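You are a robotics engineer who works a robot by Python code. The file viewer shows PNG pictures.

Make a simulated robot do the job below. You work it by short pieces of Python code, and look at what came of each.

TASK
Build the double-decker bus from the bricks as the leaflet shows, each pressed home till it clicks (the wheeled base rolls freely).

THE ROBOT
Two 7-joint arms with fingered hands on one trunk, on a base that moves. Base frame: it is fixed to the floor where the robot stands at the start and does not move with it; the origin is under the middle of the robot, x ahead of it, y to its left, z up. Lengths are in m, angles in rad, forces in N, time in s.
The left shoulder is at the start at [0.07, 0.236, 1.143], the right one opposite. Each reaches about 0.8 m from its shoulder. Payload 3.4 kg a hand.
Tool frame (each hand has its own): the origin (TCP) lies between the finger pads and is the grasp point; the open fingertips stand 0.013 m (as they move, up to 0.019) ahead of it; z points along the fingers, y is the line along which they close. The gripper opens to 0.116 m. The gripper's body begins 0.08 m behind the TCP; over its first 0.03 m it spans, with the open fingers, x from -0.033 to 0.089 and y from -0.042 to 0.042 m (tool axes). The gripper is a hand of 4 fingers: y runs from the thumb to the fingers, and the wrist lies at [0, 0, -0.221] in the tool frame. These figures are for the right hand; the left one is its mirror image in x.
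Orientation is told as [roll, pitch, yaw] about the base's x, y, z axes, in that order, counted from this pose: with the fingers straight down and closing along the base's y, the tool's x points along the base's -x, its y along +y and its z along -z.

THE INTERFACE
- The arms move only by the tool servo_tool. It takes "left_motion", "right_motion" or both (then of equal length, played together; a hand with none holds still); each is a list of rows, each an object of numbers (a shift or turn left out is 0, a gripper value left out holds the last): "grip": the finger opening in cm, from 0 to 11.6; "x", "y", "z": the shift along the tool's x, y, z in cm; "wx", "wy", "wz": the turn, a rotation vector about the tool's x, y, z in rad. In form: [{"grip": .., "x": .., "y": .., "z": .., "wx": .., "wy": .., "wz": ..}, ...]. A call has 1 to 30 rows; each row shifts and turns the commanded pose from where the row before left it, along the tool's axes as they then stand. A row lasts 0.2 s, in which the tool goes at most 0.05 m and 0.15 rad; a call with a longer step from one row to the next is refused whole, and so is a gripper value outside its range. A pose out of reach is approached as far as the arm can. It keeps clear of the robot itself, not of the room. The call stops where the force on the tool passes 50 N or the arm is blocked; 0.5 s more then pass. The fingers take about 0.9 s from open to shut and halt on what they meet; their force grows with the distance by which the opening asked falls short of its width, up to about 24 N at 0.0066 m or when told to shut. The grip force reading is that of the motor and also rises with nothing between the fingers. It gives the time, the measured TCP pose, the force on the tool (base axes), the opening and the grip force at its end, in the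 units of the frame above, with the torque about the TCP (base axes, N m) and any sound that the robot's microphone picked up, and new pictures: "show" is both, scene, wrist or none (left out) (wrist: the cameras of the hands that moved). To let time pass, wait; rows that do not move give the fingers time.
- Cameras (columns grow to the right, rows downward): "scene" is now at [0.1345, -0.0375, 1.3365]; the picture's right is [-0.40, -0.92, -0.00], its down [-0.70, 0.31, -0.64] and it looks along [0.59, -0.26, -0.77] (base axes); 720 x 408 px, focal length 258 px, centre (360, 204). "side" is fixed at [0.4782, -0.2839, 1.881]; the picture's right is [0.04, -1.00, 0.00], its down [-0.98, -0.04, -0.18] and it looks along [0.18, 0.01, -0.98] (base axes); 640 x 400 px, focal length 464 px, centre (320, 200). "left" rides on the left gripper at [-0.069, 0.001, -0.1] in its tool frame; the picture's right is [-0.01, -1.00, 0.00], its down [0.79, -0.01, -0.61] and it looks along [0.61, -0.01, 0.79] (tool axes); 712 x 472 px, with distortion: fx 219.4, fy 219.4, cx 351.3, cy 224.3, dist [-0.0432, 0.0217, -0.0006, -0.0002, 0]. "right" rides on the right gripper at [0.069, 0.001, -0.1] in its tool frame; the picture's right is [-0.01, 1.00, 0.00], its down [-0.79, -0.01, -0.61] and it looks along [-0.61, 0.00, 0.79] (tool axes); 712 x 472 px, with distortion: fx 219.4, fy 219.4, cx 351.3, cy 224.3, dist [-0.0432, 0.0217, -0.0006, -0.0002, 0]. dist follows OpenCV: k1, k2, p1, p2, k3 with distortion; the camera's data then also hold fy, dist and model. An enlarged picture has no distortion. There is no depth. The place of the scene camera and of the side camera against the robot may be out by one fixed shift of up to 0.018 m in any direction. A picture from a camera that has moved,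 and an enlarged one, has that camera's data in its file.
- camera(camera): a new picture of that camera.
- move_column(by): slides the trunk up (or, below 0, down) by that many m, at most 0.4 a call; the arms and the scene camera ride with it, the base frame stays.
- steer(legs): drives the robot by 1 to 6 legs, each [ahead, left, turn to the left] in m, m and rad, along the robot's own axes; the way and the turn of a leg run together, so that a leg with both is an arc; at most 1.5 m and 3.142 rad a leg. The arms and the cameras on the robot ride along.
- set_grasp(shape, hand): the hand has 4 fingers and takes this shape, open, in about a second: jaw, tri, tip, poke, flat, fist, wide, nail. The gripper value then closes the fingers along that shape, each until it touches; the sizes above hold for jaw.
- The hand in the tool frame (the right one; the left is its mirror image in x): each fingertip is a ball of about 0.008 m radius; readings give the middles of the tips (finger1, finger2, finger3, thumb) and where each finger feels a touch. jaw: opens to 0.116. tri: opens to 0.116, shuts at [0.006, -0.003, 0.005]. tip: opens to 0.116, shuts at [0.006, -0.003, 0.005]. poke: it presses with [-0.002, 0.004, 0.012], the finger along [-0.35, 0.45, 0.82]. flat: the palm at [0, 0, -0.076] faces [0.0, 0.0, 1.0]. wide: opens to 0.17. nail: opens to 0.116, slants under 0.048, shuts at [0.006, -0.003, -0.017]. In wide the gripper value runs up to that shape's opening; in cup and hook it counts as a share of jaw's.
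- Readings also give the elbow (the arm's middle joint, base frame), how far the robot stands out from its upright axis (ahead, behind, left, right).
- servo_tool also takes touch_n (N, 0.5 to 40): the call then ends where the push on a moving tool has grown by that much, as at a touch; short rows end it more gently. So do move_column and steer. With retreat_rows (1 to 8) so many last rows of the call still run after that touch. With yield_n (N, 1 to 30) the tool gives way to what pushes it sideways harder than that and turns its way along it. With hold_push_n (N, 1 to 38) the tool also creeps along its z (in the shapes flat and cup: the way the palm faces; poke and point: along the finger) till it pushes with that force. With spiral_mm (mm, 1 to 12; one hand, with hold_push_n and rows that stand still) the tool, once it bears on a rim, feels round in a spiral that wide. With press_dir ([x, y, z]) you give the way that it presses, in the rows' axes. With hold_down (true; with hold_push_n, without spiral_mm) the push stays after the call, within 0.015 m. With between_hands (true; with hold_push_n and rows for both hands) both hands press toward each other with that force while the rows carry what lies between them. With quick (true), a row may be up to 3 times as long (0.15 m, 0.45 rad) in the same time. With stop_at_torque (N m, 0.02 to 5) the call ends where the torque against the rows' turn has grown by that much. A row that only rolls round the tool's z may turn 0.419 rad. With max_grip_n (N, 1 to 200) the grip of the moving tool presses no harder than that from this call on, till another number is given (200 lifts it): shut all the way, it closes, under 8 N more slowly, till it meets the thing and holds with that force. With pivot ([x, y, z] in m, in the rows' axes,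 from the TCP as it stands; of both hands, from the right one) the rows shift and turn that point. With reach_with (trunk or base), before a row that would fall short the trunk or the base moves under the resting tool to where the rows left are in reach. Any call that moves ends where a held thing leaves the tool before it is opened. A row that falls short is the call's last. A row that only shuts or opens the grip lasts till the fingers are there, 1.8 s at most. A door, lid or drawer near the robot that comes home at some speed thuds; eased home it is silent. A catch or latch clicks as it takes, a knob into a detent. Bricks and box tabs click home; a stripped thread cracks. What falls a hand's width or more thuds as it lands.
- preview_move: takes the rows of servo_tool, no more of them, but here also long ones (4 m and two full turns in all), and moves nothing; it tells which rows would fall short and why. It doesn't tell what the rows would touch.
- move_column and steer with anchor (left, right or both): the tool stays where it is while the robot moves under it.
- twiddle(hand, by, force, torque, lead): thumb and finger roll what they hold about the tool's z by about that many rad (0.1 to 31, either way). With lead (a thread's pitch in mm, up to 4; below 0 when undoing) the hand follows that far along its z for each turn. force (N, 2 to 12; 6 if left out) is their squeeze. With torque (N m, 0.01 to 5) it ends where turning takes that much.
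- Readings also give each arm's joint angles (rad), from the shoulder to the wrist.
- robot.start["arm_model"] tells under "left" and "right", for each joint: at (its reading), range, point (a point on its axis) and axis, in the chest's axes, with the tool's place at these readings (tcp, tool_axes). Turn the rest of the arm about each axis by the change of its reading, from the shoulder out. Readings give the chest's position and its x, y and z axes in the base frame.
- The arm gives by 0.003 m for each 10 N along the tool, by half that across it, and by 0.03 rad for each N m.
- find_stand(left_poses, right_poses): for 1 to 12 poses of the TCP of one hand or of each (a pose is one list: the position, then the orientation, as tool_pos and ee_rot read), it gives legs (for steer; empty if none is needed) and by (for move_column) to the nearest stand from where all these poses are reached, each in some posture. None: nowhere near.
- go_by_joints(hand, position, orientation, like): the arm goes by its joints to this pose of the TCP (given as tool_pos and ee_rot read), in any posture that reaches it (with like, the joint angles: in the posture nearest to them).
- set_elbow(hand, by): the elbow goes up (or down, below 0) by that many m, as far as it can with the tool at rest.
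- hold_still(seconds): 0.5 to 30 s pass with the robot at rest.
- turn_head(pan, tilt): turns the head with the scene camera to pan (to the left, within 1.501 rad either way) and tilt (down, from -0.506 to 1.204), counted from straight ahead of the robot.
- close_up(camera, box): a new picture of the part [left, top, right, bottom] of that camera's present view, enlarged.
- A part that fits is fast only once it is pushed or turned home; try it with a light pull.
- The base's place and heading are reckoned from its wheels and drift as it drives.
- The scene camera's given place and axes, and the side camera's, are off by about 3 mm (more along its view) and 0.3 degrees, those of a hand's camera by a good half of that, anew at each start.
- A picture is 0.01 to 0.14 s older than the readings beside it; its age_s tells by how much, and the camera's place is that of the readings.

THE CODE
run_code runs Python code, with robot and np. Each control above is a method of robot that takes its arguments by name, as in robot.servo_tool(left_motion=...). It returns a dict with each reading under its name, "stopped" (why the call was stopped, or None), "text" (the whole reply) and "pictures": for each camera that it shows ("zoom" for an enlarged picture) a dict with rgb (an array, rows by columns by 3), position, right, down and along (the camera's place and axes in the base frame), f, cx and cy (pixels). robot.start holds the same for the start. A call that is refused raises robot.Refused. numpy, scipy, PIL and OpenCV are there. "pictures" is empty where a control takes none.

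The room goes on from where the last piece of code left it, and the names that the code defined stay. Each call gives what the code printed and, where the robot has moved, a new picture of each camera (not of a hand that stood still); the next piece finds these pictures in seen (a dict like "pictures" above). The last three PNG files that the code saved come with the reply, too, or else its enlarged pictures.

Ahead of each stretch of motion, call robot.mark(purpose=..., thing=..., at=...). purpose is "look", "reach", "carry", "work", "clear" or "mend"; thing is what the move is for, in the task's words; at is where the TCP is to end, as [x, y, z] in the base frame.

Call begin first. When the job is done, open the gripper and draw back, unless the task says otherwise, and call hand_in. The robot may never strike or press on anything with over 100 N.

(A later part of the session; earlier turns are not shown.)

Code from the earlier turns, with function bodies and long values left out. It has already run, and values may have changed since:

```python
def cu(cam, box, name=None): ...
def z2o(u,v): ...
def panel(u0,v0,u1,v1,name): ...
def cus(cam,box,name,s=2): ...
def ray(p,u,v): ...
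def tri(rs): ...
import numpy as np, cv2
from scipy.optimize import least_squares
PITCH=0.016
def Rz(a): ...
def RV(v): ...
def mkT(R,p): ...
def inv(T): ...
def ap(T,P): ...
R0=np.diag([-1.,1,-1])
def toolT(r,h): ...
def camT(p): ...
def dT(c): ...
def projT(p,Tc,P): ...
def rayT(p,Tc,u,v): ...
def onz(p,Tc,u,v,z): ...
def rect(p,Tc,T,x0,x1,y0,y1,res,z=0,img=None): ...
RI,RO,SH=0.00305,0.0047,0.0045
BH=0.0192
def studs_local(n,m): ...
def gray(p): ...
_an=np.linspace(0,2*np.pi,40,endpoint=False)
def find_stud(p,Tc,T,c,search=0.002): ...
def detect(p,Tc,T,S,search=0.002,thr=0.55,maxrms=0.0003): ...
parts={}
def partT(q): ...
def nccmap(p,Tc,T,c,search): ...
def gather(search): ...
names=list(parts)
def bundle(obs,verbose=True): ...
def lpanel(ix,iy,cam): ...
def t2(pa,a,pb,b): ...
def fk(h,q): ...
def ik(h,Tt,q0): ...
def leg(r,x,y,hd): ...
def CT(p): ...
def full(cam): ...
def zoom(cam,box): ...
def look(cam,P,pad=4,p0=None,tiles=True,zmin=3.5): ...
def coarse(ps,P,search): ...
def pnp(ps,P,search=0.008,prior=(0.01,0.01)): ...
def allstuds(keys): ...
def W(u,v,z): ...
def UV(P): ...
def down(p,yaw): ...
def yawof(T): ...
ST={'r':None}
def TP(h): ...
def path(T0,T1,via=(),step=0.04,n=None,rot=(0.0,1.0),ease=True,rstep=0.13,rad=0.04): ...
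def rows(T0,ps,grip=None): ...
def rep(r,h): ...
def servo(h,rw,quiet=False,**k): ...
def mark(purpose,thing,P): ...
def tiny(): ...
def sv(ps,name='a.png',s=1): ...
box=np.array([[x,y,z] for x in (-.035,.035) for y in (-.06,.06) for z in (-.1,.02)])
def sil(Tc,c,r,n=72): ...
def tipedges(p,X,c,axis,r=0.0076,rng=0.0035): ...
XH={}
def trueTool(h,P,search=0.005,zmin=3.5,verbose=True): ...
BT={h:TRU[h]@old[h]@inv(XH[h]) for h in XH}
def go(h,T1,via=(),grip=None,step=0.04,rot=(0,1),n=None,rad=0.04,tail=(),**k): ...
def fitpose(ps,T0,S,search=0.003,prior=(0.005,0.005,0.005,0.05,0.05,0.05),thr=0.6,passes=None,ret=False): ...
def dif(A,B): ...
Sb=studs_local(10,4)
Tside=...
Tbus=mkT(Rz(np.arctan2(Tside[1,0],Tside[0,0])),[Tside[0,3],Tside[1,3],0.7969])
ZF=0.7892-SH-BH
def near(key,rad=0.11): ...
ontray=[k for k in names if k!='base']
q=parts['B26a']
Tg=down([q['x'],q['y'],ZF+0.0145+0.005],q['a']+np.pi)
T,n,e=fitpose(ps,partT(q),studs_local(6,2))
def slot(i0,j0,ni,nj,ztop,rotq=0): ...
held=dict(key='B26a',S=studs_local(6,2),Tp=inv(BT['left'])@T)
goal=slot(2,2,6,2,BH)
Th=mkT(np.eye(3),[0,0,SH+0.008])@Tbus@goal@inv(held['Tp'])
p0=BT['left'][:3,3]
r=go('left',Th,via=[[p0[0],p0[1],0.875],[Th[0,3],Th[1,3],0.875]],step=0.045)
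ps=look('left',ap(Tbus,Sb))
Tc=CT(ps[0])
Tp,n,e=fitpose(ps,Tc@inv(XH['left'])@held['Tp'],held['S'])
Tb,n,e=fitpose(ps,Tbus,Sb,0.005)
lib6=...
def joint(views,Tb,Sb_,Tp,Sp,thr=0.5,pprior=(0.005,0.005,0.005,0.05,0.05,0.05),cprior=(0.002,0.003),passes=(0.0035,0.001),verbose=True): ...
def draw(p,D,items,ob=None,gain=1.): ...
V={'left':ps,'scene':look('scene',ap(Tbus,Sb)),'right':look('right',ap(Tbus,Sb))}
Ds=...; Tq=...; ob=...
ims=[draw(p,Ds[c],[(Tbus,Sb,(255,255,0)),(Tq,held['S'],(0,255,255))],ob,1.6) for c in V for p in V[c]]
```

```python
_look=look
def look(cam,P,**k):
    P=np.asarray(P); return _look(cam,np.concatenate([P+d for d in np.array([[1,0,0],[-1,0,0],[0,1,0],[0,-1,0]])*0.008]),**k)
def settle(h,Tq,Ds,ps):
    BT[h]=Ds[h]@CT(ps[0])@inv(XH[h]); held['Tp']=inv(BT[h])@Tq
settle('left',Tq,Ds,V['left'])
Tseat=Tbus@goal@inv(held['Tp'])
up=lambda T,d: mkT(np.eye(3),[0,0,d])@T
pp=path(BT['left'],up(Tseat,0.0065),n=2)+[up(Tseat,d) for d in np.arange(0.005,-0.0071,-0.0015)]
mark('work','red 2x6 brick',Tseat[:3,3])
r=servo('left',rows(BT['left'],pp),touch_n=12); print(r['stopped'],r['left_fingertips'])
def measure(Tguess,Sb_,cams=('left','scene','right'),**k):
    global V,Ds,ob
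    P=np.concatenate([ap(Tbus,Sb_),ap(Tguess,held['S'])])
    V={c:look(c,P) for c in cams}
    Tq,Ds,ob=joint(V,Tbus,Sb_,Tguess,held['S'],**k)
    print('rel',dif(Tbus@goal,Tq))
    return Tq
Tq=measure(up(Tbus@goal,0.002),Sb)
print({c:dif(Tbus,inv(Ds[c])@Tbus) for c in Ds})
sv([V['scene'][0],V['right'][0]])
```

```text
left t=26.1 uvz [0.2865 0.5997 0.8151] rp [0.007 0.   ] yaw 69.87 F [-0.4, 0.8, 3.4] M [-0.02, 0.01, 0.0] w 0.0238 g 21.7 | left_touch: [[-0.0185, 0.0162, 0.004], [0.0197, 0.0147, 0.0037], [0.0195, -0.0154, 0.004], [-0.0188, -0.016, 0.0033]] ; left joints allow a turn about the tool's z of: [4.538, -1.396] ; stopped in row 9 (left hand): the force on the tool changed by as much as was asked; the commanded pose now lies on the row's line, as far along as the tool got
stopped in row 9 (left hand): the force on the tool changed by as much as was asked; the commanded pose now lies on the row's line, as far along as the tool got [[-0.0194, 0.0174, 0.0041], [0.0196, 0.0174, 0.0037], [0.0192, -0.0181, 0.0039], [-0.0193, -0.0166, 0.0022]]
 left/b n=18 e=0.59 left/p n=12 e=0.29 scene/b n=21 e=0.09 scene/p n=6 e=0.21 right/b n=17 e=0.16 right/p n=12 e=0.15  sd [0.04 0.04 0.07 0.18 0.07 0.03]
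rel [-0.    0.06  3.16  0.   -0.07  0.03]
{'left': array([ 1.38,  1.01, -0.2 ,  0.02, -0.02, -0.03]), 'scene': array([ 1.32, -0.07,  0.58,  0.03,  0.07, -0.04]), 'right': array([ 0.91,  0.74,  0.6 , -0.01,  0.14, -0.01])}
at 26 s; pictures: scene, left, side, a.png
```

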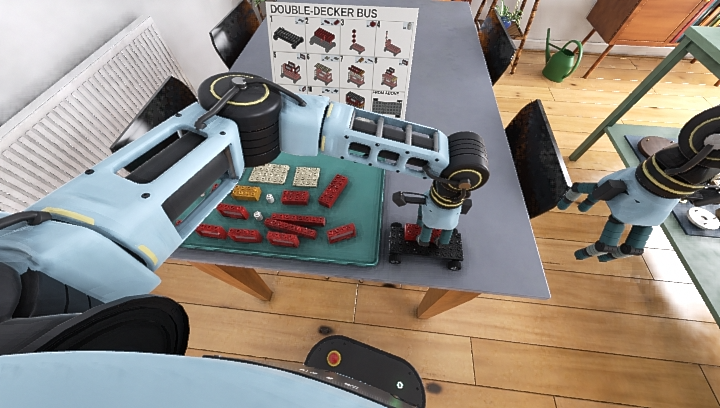

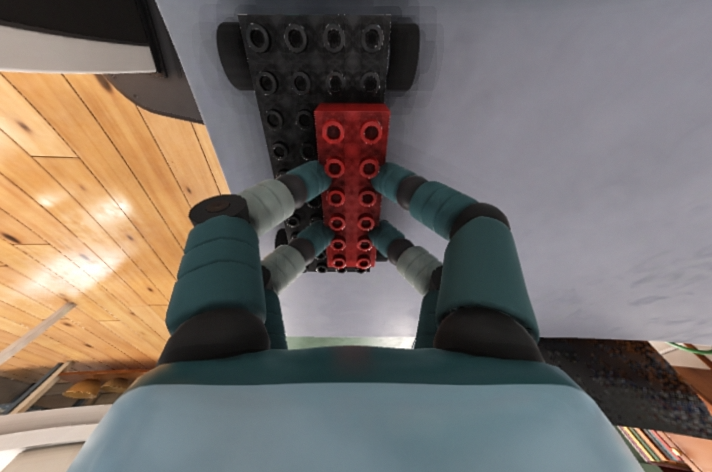

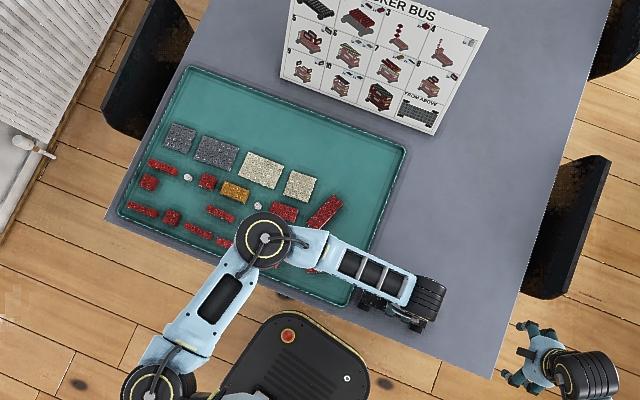

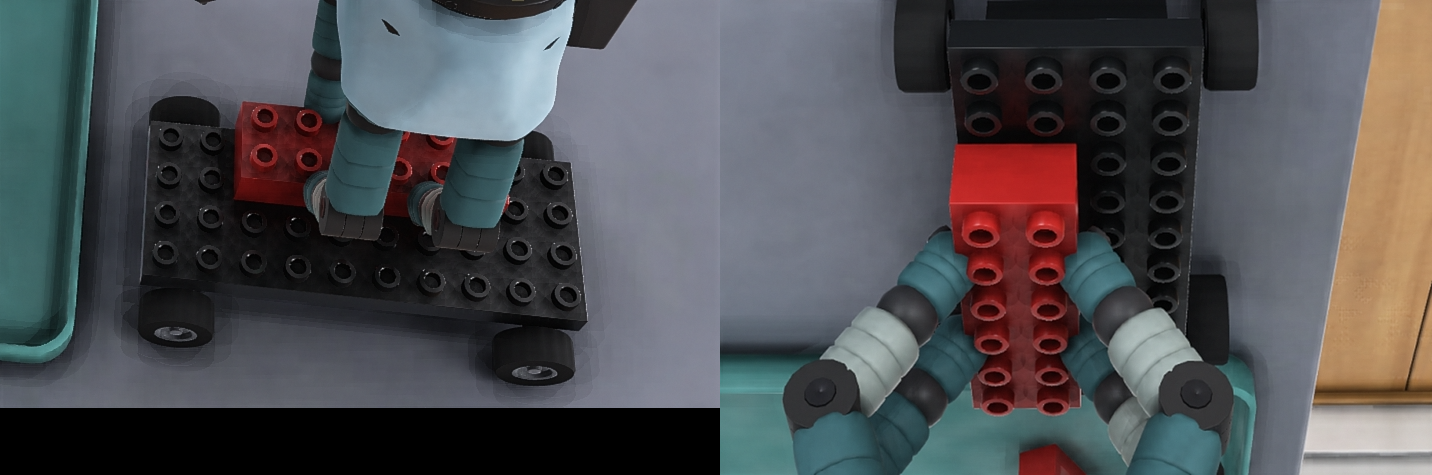

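```python
r=servo('left',[{}]*5,hold_push_n=22); print(r['text'][-900:]); print(r['left_fingertips'])
Tbus=inv(Ds['scene'])@Tbus; Tbus=mkT(Rz(np.arctan2(Tbus[1,0],Tbus[0,0])),[Tbus[0,3],Tbus[1,3],0.7969])
Tq=measure(up(Tbus@goal,0.001),Sb)
print({c:dif(Tbus,inv(Ds[c])@Tbus) for c in Ds})
sv([V['scene'][0],V['right'][0]])
```

```text
left t=27.6 uvz [0.2856 0.6    0.815 ] rp [0.004 0.001] yaw 69.93 F [-1.1, 0.0, 21.7] M [0.04, 0.04, -0.01] w 0.0238 g 22.1 | left_touch: [[-0.0186, 0.0155, 0.0047], [0.0194, 0.0169, 0.0044], [0.0188, -0.0155, 0.0041], [-0.019, -0.0158, 0.0033]] ; left joints allow a turn about the tool's z of: [4.538, -1.396]
688, 1.368, 1.59]
left_elbow: [0.5475, -0.1847, 1.1007]
right_tool_pos: [0.3686, -0.6992, 0.9189]
right_ee_rot: [0.001, -0.005, 1.237]
right_ft_force: [-0.7, 0.2, 0.5]
right_mean force: [0.2, -0.05, -0.04]
right_moment: [0.03, -0.01, 0.0]
right_gripper_width: 0.0799
right_grasp_force: 0.1
right_shape: jaw
right_fingertips: [[0.019, 0.0479, 0.0046], [-0.0197, 0.0484, 0.0048], [-0.0188, -0.0477, 0.0052], [0.0193, -0.0481, 0.0041]]
right_joint angles: [1.131, 1.058, -1.045, 1.866, -1.731, 1.758, 0.52]
right_elbow: [0.0708, -0.7264, 1.0894]
left joints allow a turn about the tool's z of: [4.538, -1.396]
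trunk travel left (down, up): [-0.649, 0.291]
robot x, y, heading: [0.1256, -0.2159, -0.558]
stands out: [0.532, 0.263, 0.309, 0.537]
chest position: [0.127, -0.2195, 1.1431]
chest axes: [[0.8514, -0.5246, -0.0005], [0.5246, 0.8514, 0.001], [-0.0001, -0.0012, 1.0]]
head pan, tilt: [0.33, 1.0]
[[-0.0194, 0.0174, 0.0041], [0.0196, 0.0174, 0.0037], [0.0191, -0.0168, 0.0036], [-0.0193, -0.0166, 0.0022]]
 left/b n=18 e=0.44 left/p n=12 e=0.19 scene/b n=20 e=0.10 scene/p n=5 e=0.10 right/b n=16 e=0.11 right/p n=12 e=0.07  sd [0.05 0.04 0.07 0.2  0.08 0.04]
rel [ 0.04 -0.    3.08  0.04 -0.01 -0.  ]
{'left': array([-1.57,  1.7 ,  2.  ,  0.03,  0.03, -0.04]), 'scene': array([-0.09,  0.04,  0.53,  0.02,  0.03, -0.01]), 'right': array([-0.16,  2.24,  1.4 ,  0.01,  0.13,  0.04])}
at 28 s; pictures: scene, side, a.png
```

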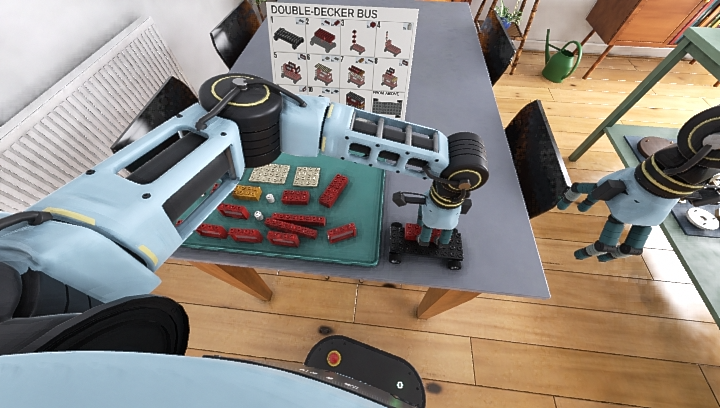

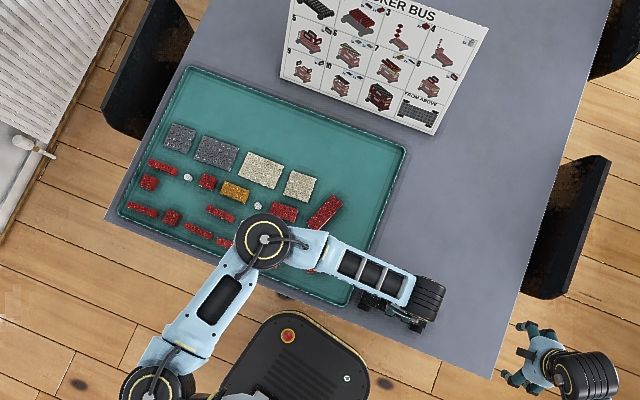

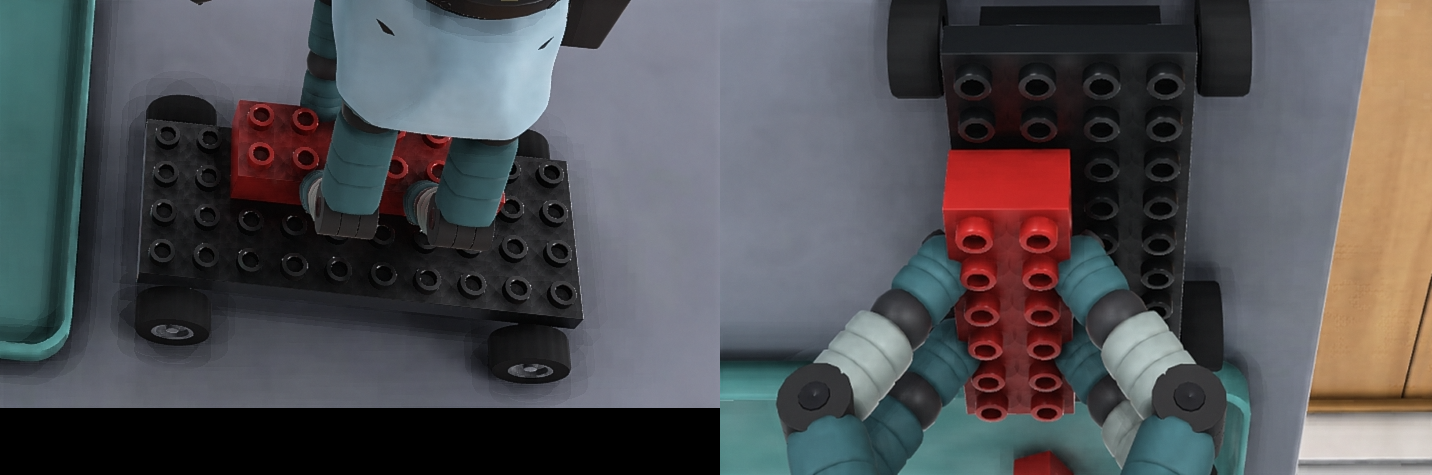

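```python
r=servo('left',[{}]*5,hold_push_n=36); print(r['left_fingertips']); print([k for k in r if k not in robot.start])
Tq=measure(up(Tbus@goal,0.001),Sb)
print({c:dif(Tbus,inv(Ds[c])@Tbus) for c in Ds})
sv([V['scene'][0],V['right'][0]])
```

```text
left t=28.8 uvz [0.2859 0.5999 0.814 ] rp [0.001 0.003] yaw 69.87 F [-0.4, -0.5, 36.6] M [0.03, -0.01, -0.03] w 0.0241 g 21.3 | left_touch: [[-0.0187, 0.0163, 0.0047], [0.0191, 0.0159, 0.0043], [0.0189, -0.0159, 0.0039], [-0.0194, -0.0158, 0.0034]] ; left joints allow a turn about the tool's z of: [4.538, -1.396]
[[-0.0194, 0.0174, 0.0041], [0.0196, 0.0174, 0.0037], [0.0191, -0.0168, 0.0036], [-0.0193, -0.0166, 0.0022]]
['left_mean force', 'left_touch', 'right_mean force', "left joints allow a turn about the tool's z of"]
 left/b n=19 e=0.32 left/p n=12 e=0.27 scene/b n=21 e=0.10 scene/p n=5 e=0.09 right/b n=16 e=0.11 right/p n=12 e=0.10  sd [0.04 0.04 0.07 0.17 0.07 0.03]
rel [ 0.01 -0.08  2.77  0.24  0.01 -0.01]
{'left': array([ 0.34,  2.94, -1.14,  0.07, -0.04, -0.09]), 'scene': array([ 0.82,  0.07,  0.41,  0.05,  0.02, -0.02]), 'right': array([ 1.33,  2.62, -0.65,  0.02,  0.07,  0.07])}
at 29 s; pictures: scene, side, a.png
```

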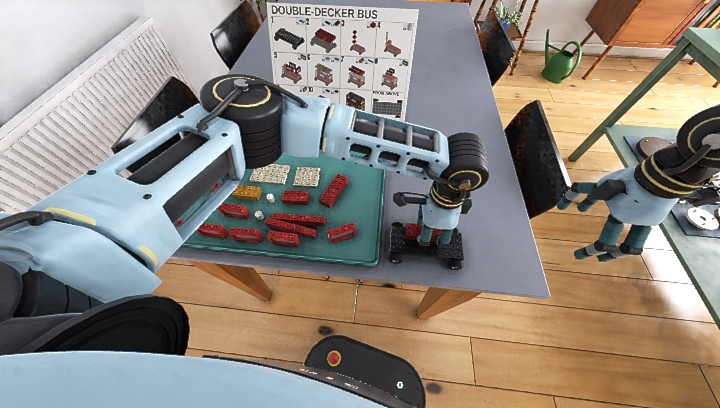

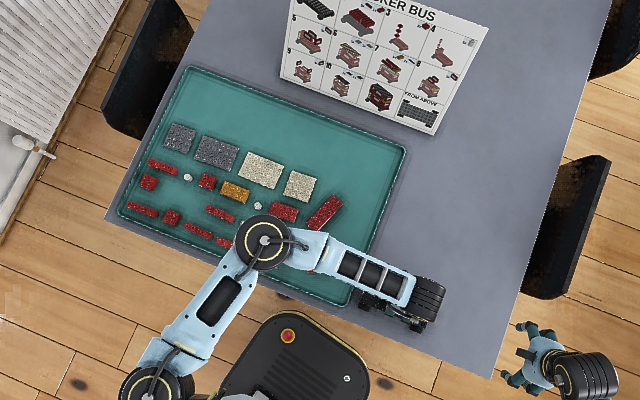

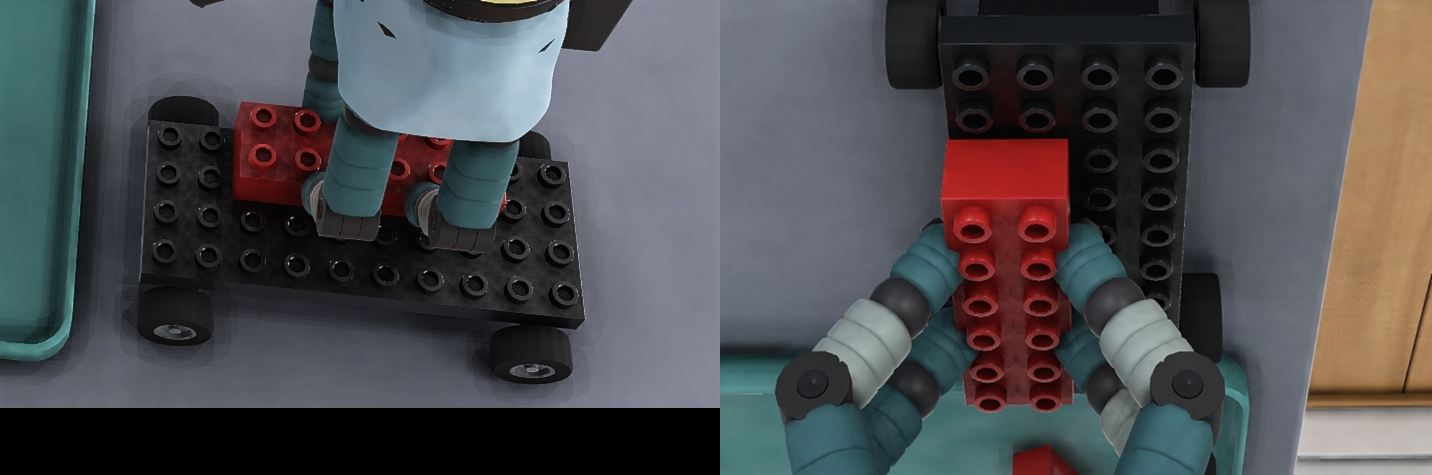

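```python
r=servo('left',[{}]*8,hold_push_n=38); print(r['left_fingertips'],r['left_mean force'])
Tq=measure(up(Tbus@goal,0.001),Sb)
print({c:dif(Tbus,inv(Ds[c])@Tbus) for c in Ds})
tiny()
```

```text
left t=30.6 uvz [0.2877 0.5984 0.8118] rp [0.001 0.003] yaw 69.87 F [-0.2, -0.5, 37.4] M [0.04, 0.02, 0.0] w 0.0241 g 21.6 | left_touch: [[-0.0191, 0.016, 0.004], [0.0195, 0.0156, 0.0029], [0.0182, -0.0161, 0.0033], [-0.0196, -0.0163, 0.0029]] ; left joints allow a turn about the tool's z of: [4.538, -1.396] ; heard: click
[[-0.0194, 0.0174, 0.0041], [0.0196, 0.0174, 0.0037], [0.0191, -0.0168, 0.0036], [-0.0193, -0.0166, 0.0022]] [-0.8, 0.29, 34.55]
 left/b n=19 e=0.23 left/p n=12 e=0.23 scene/b n=21 e=0.10 scene/p n=5 e=0.18 right/b n=16 e=0.12 right/p n=12 e=0.07  sd [0.04 0.04 0.06 0.17 0.07 0.03]
rel [ 0.03 -0.   -0.04  0.07 -0.05 -0.  ]
{'left': array([ 0.65,  1.29, -0.5 ,  0.01, -0.03, -0.13]), 'scene': array([ 0.8 ,  0.11,  0.43,  0.01,  0.01, -0.02]), 'right': array([ 1.49,  2.49, -0.58,  0.01,  0.02,  0.07])}
at 31 s; pictures: scene, side, t.png
```

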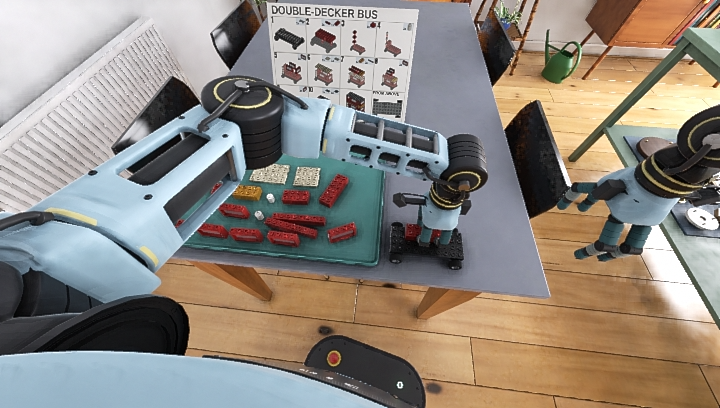

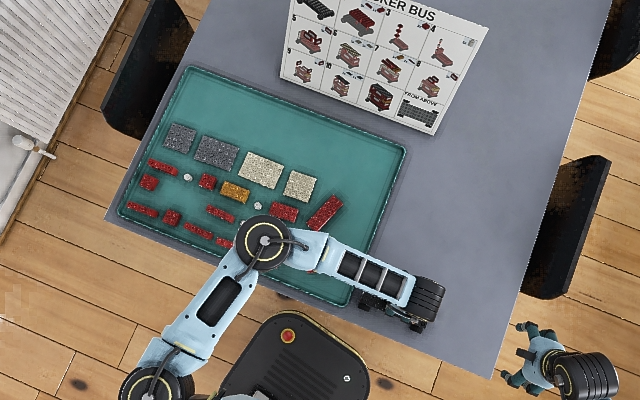

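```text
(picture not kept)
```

```python
settle('left',Tq,Ds,V['left'])
def flat(T,z=0.7969): return mkT(Rz(np.arctan2(T[1,0],T[0,0])),[T[0,3],T[1,3],z])
placed=[('B26a',2,2,6,2,0,BH)]   # key,i0,j0,ni,nj,zbottom,ztop
ontray.remove('B26a')
q=parts['B26b']
T1=down([q['x'],q['y'],0.845],q['a']+np.pi/2)
p0=BT['left'][:3,3]
mark('clear','red 2x6 brick',p0+[0,0,0.05])
r=servo('left',[dict(grip=4.4)],quiet=True)
mark('reach','second red 2x6 brick',T1[:3,3])
r=go('left',T1,via=[[p0[0],p0[1],0.875]],grip={3:11.6},rot=(0.15,1),step=0.045)
r=robot.set_grasp(shape='tip',hand='left'); ST['r']=r; rep(r,'left'); print(r['left_fingertips'])
BT['left']=trueTool('left',near('B26b',0.13)); print(dif(T1,BT['left']))
A=look('scene',ap(BT['left'],box),tiles=False)[0]; sv([A,full('left')])
```

```text
left t=35.9 uvz [0.0511 0.7117 0.8305] rp [ 0.005 -0.002] yaw 49.25 F [-0.3, -0.3, -0.3] M [0.0, 0.04, 0.0] w 0.1153 g 0.1 | left joints allow a turn about the tool's z of: [3.665, -2.269]
left t=36.8 uvz [0.0512 0.7119 0.8305] rp [ 0.003 -0.002] yaw 49.25 F [0.4, 0.0, 0.3] M [0.02, 0.0, 0.02] w 0.1153 g 0.1 | 
[[-0.0196, 0.066, 0.0053], [0.0188, 0.0666, 0.0047], [0.0183, -0.0663, 0.005], [-0.0194, -0.0661, 0.005]]
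left pnp [-0.0017 -0.0012  0.0006 -0.0003  0.0008 -0.0003] 28 0.102
[ 0.39  0.41 13.58 -0.29 -0.15  0.06]
at 37 s; pictures: scene, left, side, a.png
```

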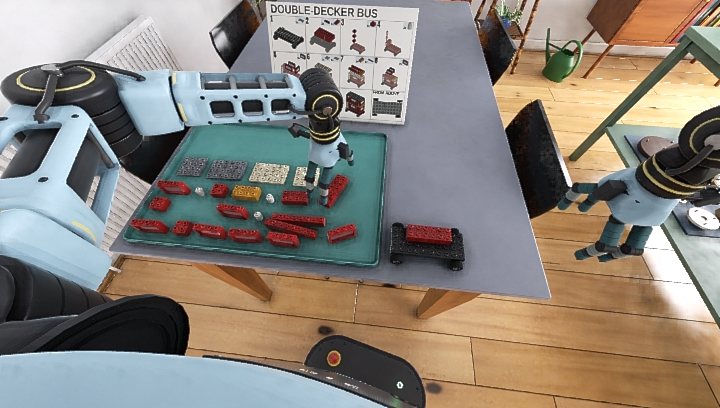

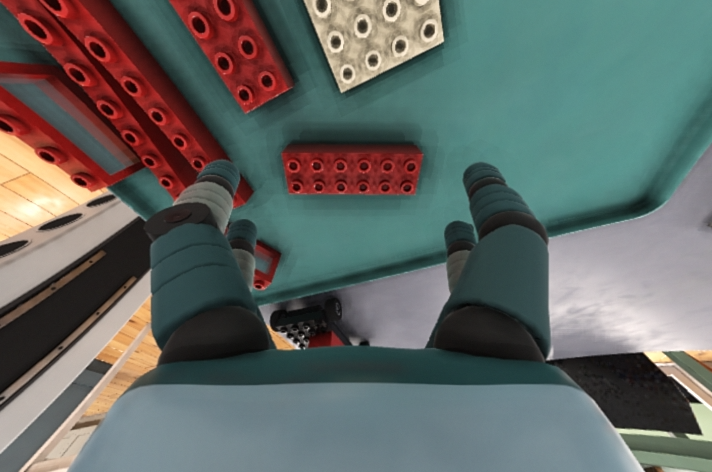

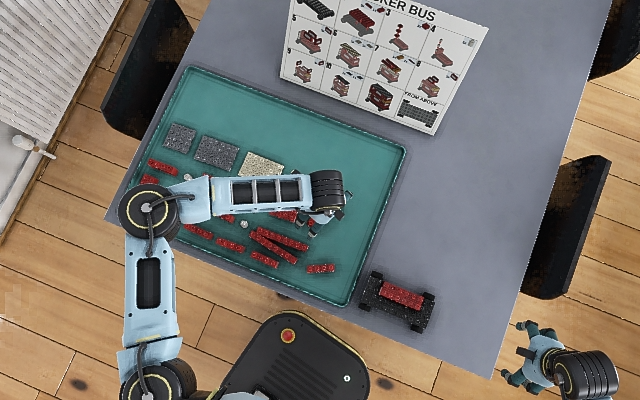

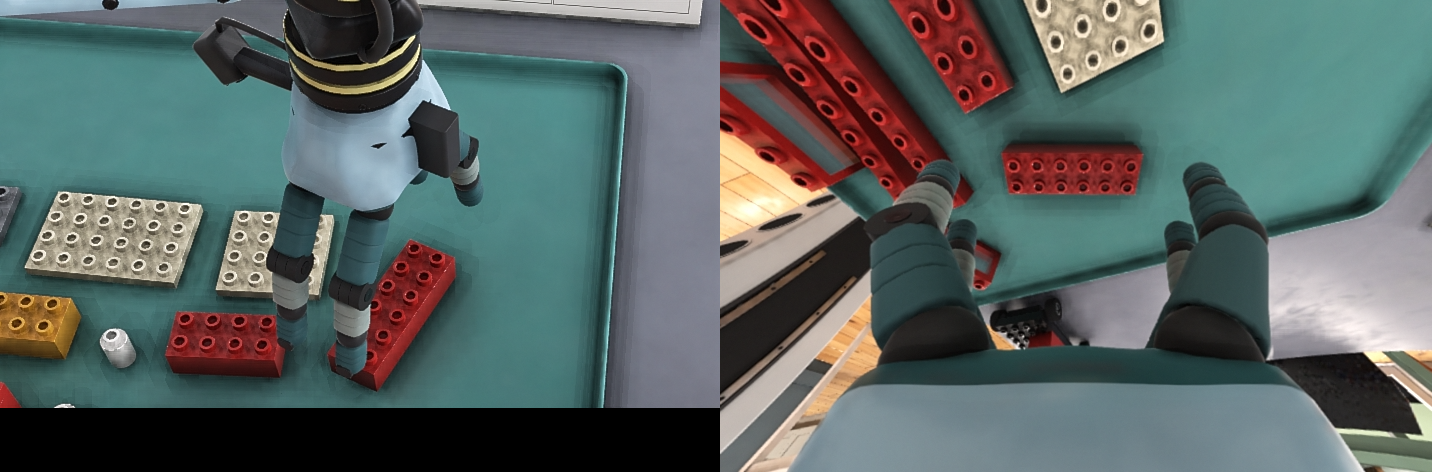

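```python
def busstuds(minz=-1):
    """uncovered studs of the bus so far (bus frame, z=0 at the base's stud tops)"""
    out=[]
    for i in range(10):
        for j in range(4):
            z=max([0]+[p[6] for p in placed if p[1]<=i<p[1]+p[3] and p[2]<=j<p[2]+p[4]])
            if z>minz: out.append([(i-4.5)*PITCH,(j-1.5)*PITCH,z])
    return np.array(out)
def locate_bus(cams=('scene','side')):
    global Tbus
    S=busstuds(); res=[]
    for cam in cams:
        ps=look(cam,ap(Tbus,S))
        T,n,e=fitpose(ps,Tbus,S,0.006,prior=(.005,.005,.001,.002,.002,.05),thr=0.5); print('bus',cam,n,round(e,2),UV(T[:3,3]),dif(Tbus,T))
        if n>=6: res.append(T)
    if res: Tbus=flat(res[0])
locate_bus()
q=parts['B26b']
def tipc(w): 
    f=1-w/0.116; return np.array([-0.019+0.013*f,-0.003*f,0.005])
R=Rz(q['a']+np.pi/2)@R0
Tg=mkT(R,np.array([q['x'],q['y'],ZF+0.0135])-R@tipc(0.090))
mark('reach','second red 2x6 brick',Tg[:3,3])
r=go('left',Tg,via=[Tg[:3,3]+[0,0,0.025]],step=0.02,grip={0:10.6}); print(r['left_fingertips'])
sv([full('left')])
```

```text
bus scene 35 0.05 [0.2881 0.5825 0.797 ] [ 2.4   0.54  0.14  0.01  0.01 -0.08]
bus side 32 0.06 [0.2881 0.5825 0.797 ] [ 2.46  0.47  0.11 -0.   -0.   -0.09]
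left t=38.6 uvz [0.0655 0.7067 0.7832] rp [ 0.002 -0.001] yaw 49.07 F [0.2, 0.4, 0.4] M [0.01, 0.04, 0.0] w 0.106 g 0.0 | left joints allow a turn about the tool's z of: [3.665, -2.269]
[[-0.0191, 0.0608, 0.0043], [0.0186, 0.0603, 0.0043], [0.0189, -0.0612, 0.0049], [-0.0187, -0.0599, 0.0045]]
at 39 s; pictures: scene, left, side, a.png
```

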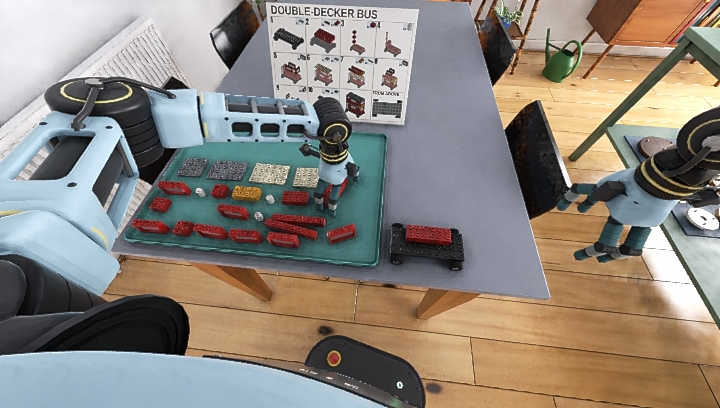

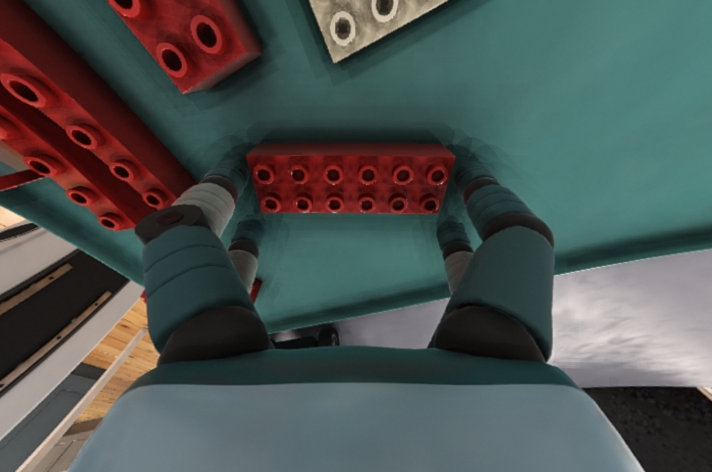

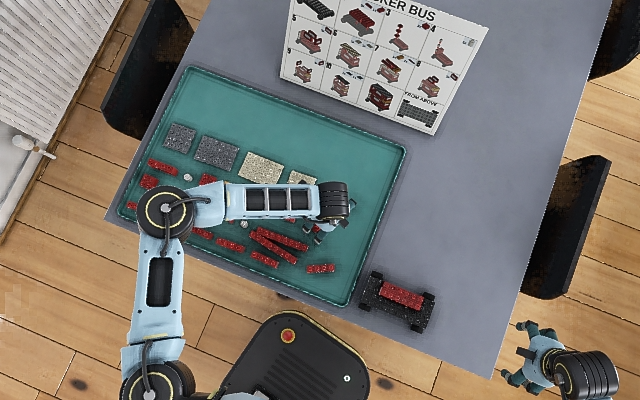

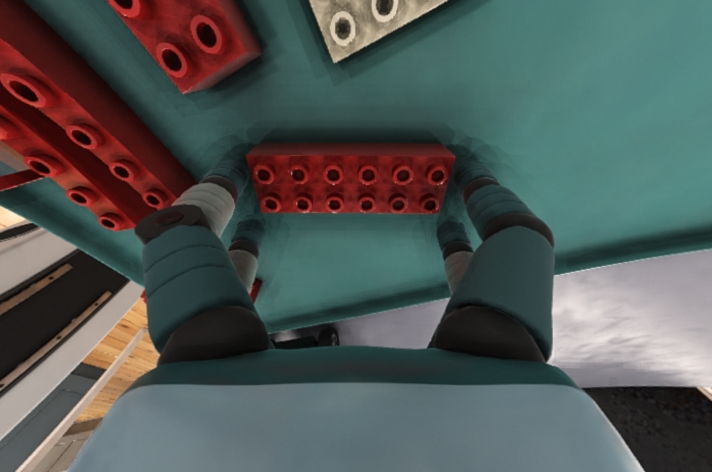

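```python
BT['left']=trueTool('left',near('B26b',0.13))
Tg=mkT(R,np.array([q['x'],q['y'],ZF+0.0135])-R@[-0.019,0,0.005]); print(dif(BT['left'],Tg))
r=go('left',Tg,n=1,tail=[dict(grip=7.9)]); print(r['left_fingertips'])
def inhand(key,h='left',Tguess=None,prior=(0.005,0.005,0.005,0.05,0.05,0.05)):
    q=parts[key]; S=studs_local(q['n'],q['m']); T0=partT(q) if Tguess is None else Tguess
    p0=full(h); p0['T']=BT[h]@XH[h]
    ps=look(h,ap(T0,S),p0=p0)
    for p in ps: p['T']=p0['T']
    T,n,e=fitpose(ps,T0,S,0.005,prior=prior); print('inhand',n,round(e,2),dif(T0,T))
    held.update(key=key,S=S,Tp=inv(BT[h])@T); return ps
ps=inhand('B26b'); tiny()
```

```text
left pnp [-0.0012  0.0004  0.0001  0.0001  0.001  -0.0008] 19 0.16
[ 2.75  0.35 -0.87  0.15  0.03 -0.06]
left t=39.9 uvz [0.0682 0.7062 0.7834] rp [0.001 0.   ] yaw 49.19 F [-0.8, -0.1, 0.6] M [0.0, -0.02, 0.0] w 0.0647 g 5.3 | left_touch: [[-0.0184, 0.0489, 0.0026], -, -, [-0.0198, -0.0465, 0.005]] ; left joints allow a turn about the tool's z of: [3.665, -2.269]
[[-0.0188, 0.0505, 0.0038], [0.0187, 0.0221, 0.0034], [0.0193, -0.0225, 0.0038], [-0.0194, -0.0486, 0.0034]]
inhand 12 0.2 [-1.24 -0.8  -0.13 -0.4  -0.2  -0.1 ]
at 40 s; pictures: scene, left, side, t.png
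```

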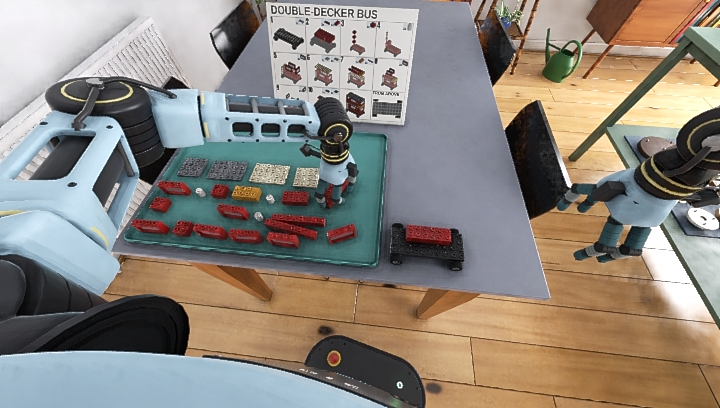

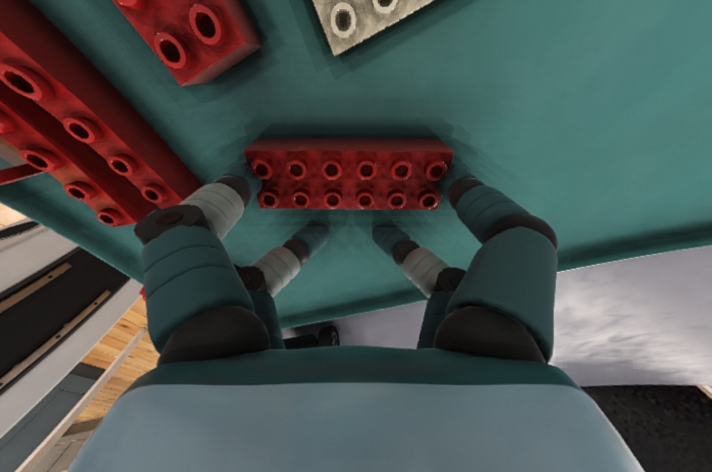

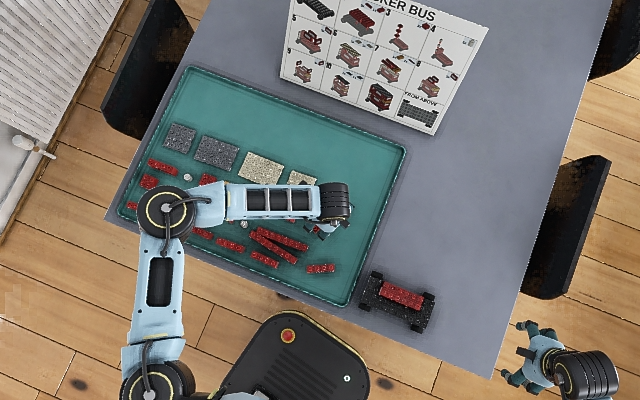

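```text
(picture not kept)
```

```python
def carry(thing,off=(0,0),hov=0.008,zc=None,h='left',lift=0.05):
    Tpart=Tbus@mkT(np.eye(3),[off[0],off[1],SH+hov])@goal
    Th=Tpart@inv(held['Tp'])
    p0=BT[h][:3,3]; zc=zc or max(0.865,Th[2,3]+0.045)
    mark('carry',thing,(Tbus@goal@inv(held['Tp']))[:3,3])
    print('tilt',dif(down(Th[:3,3],yawof(Th)),Th)[3:])
    r=go(h,Th,via=[[p0[0],p0[1],max(0.86,min(zc,p0[2]+0.09))],[Th[0,3],Th[1,3],zc]],step=0.045,rot=(0.15,0.9))
    return Tpart
goal=slot(2,0,6,2,BH)
Tpart=carry('second red 2x6 brick',off=(0,-0.003))
Tq=measure(Tpart,busstuds())
print({c:dif(Tbus,inv(Ds[c])@Tbus) for c in Ds})
sv([V['scene'][0],V['right'][0]])
```

```text
tilt [-0.2 -0.4 -0. ]
left t=44.0 uvz [0.2879 0.5476 0.8222] rp [ 0.004 -0.012] yaw -19.80 F [-0.2, 0.7, -0.6] M [0.0, 0.02, -0.02] w 0.0721 g 0.2 | left_touch: [[-0.0181, 0.0509, 0.0043], -, -, [-0.019, -0.0461, 0.0041]] ; left joints allow a turn about the tool's z of: [3.142, -2.793]
 left/b n=19 e=0.15 left/p n=12 e=0.15 scene/b n=4 e=0.07 scene/p n=1 e=0.19 right/b n=24 e=0.11 right/p n=4 e=0.32  sd [0.03 0.03 0.05 0.2  0.08 0.04]
rel [-1.93 -3.89 13.03  0.68  0.17  0.07]
{'left': array([-0.31,  0.49,  0.79,  0.02,  0.08, -0.  ]), 'scene': array([-0.09,  0.02,  0.52, -0.05, -0.02,  0.06]), 'right': array([ 0.63,  0.41,  0.63, -0.02,  0.01,  0.17])}
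at 44 s; pictures: scene, left, side, a.png
```

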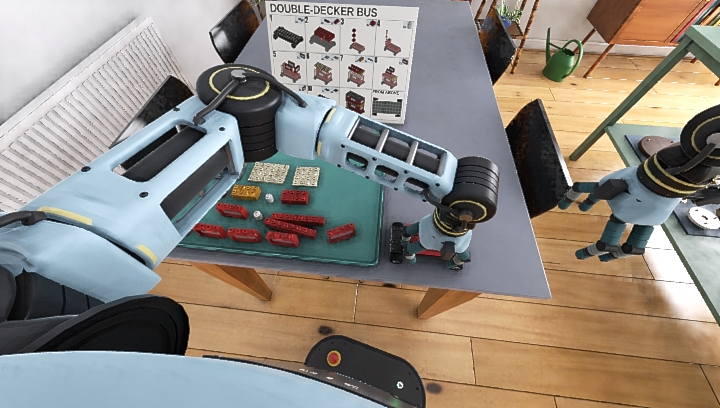

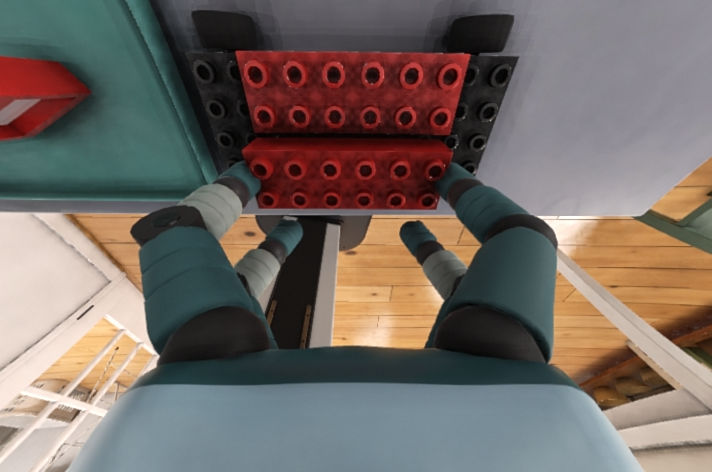

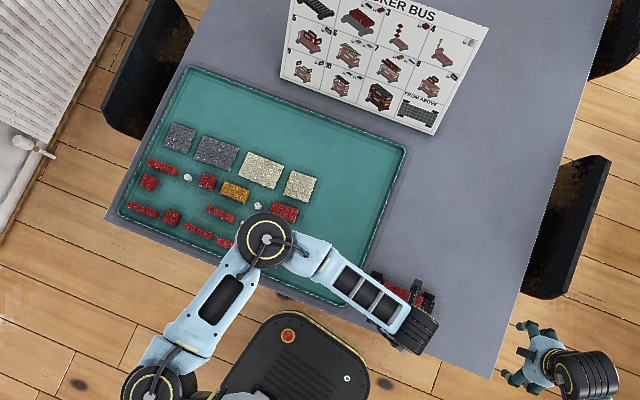

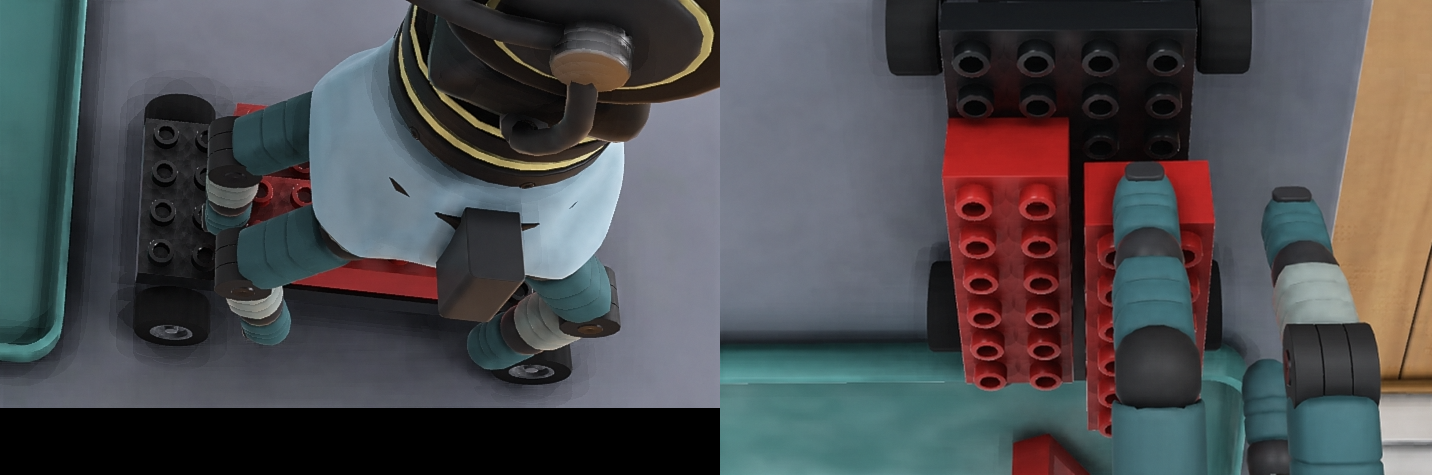

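```python
print(ST['r']['left_fingertips'])
settle('left',Tq,Ds,V['left'])
Tpart=Tbus@mkT(np.eye(3),[0,-0.0006,SH+0.003])@goal
r=go('left',Tpart@inv(held['Tp']),n=2,grip={0:0},tail=[{}]); print(r['left_fingertips'])
Tq=measure(Tpart,busstuds(),cams=('left','right'))
tiny()
```

```text
[[-0.0192, 0.0522, 0.004], [0.0183, 0.0367, 0.0034], [0.0195, -0.038, 0.0032], [-0.019, -0.0487, 0.0043]]
left t=45.1 uvz [0.2883 0.5512 0.8175] rp [ 0.004 -0.003] yaw -19.74 F [0.4, 0.0, 0.3] M [-0.03, -0.03, 0.0] w 0.0566 g 24.2 | left_touch: [[-0.0184, 0.0505, 0.0026], -, -, [-0.0192, -0.0449, 0.0044]] ; left joints allow a turn about the tool's z of: [3.142, -2.793]
[[-0.0192, 0.0522, 0.004], [0.0191, 0.0057, -0.0024], [0.019, -0.0062, -0.0026], [-0.0188, -0.0457, 0.0032]]
 left/b n=18 e=0.18 left/p n=12 e=0.14 right/b n=22 e=0.11 right/p n=2 e=0.38  sd [0.02 0.03 0.06 0.21 0.09 0.05]
rel [-1.32 -0.17  7.15  0.06 -0.02  0.08]
at 45 s; pictures: scene, left, side, t.png
```

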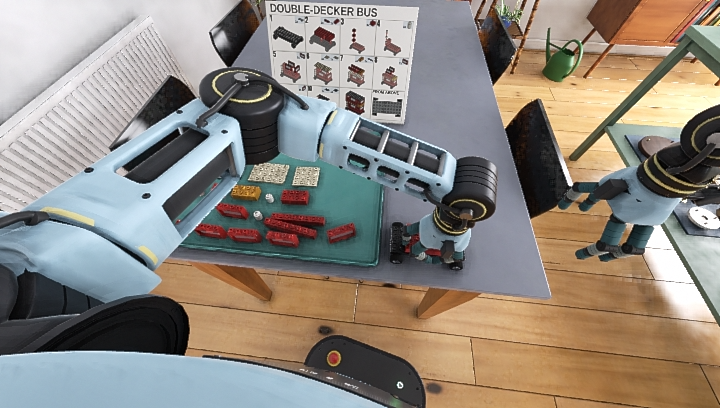

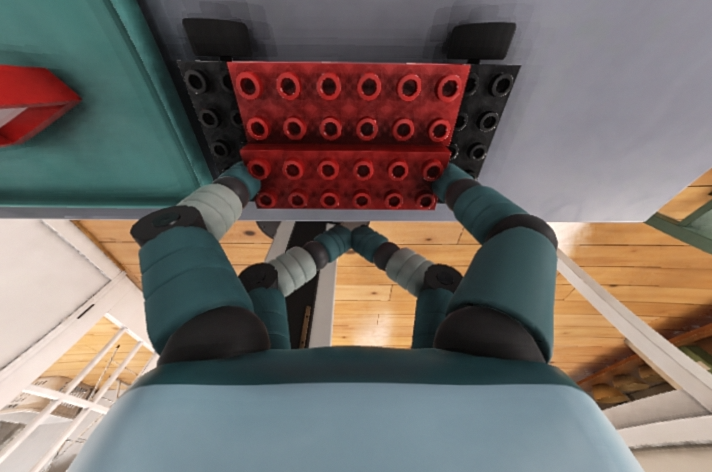

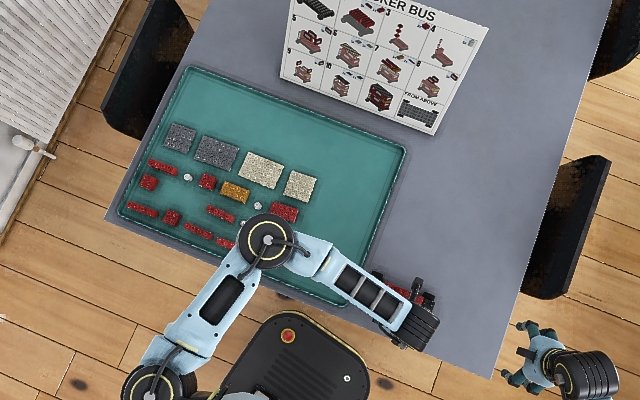

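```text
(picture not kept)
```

```python
KZ=0.00036
def seat(thing,Tq,Sb_,cams=('left','right','scene'),tn=6,h='left',**k):
    settle(h,Tq,Ds,V[h])
    Tseat=Tbus@goal@inv(held['Tp']); z0=(inv(Tbus@goal)@Tq)[2,3]
    z1=min(0.006,z0)
    pp=path(BT[h],up(Tseat,z1),n=2 if z0>0.009 else 1)+[up(Tseat,d) for d in np.arange(z1-0.0015,-0.0041,-0.0015)]
    mark('work',thing,Tseat[:3,3])
    r=servo(h,rows(BT[h],pp),touch_n=tn,quiet=True); print('touch' if r['stopped'] else 'no touch',r[h+'_ft_force'],r[h+'_moment'],[l for l in r['text'].split('\n') if 'heard' in l])
    Tq=measure(up(Tbus@goal,0.003),Sb_,cams=cams,**k)
    return Tq,dif(Tbus@goal,Tq),r
def press(F,n,Sb_,cams=('left','right','scene'),h='left',**k):
    r=servo(h,[{}]*n,hold_push_n=F); print(r[h+'_fingertips'])
    Tq=measure(up(Tbus@goal,0.001),Sb_,cams=cams,**k)
    return Tq,dif(Tbus@goal,Tq),r
Tq,d,r=seat('second red 2x6 brick',Tq,busstuds())
if abs(d[0])<0.6 and abs(d[1])<0.6 and d[2]<3.7:
    Tq,d,r=press(38,8,busstuds())
sv([V['scene'][0],V['right'][0]])
```

```text
touch [-0.6, 0.3, 0.5] [0.01, 0.02, -0.01] []
 left/b n=18 e=0.18 left/p n=12 e=0.10 right/b n=22 e=0.09 right/p n=2 e=0.36 scene/b n=4 e=0.11 scene/p n=2 e=0.14  sd [0.02 0.03 0.06 0.23 0.09 0.05]
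rel [-0.    0.21  3.3  -0.88 -0.04  0.  ]
left t=48.8 uvz [0.2918 0.5518 0.8056] rp [-0.002 -0.019] yaw -19.91 F [-1.1, 0.1, 35.1] M [-0.15, -0.61, -0.05] w 0.055 g 24.3 | left_touch: [[-0.018, 0.0523, 0.0012], -, -, [-0.0192, -0.0436, 0.0027]] ; left joints allow a turn about the tool's z of: [3.142, -3.316] ; heard: click
[[-0.0199, 0.0534, 0.0033], [0.0191, 0.0057, -0.0024], [0.019, -0.0062, -0.0026], [-0.0183, -0.0443, 0.0027]]
 left/b n=18 e=0.25 left/p n=12 e=0.19 right/b n=22 e=0.11 right/p n=1 e=0.41 scene/b n=6 e=0.10 scene/p n=2 e=0.12  sd [0.02 0.03 0.06 0.23 0.1  0.05]
rel [ 0.01 -0.01 -0.1  -0.18 -0.03  0.01]
at 49 s; pictures: scene, left, side, a.png
```

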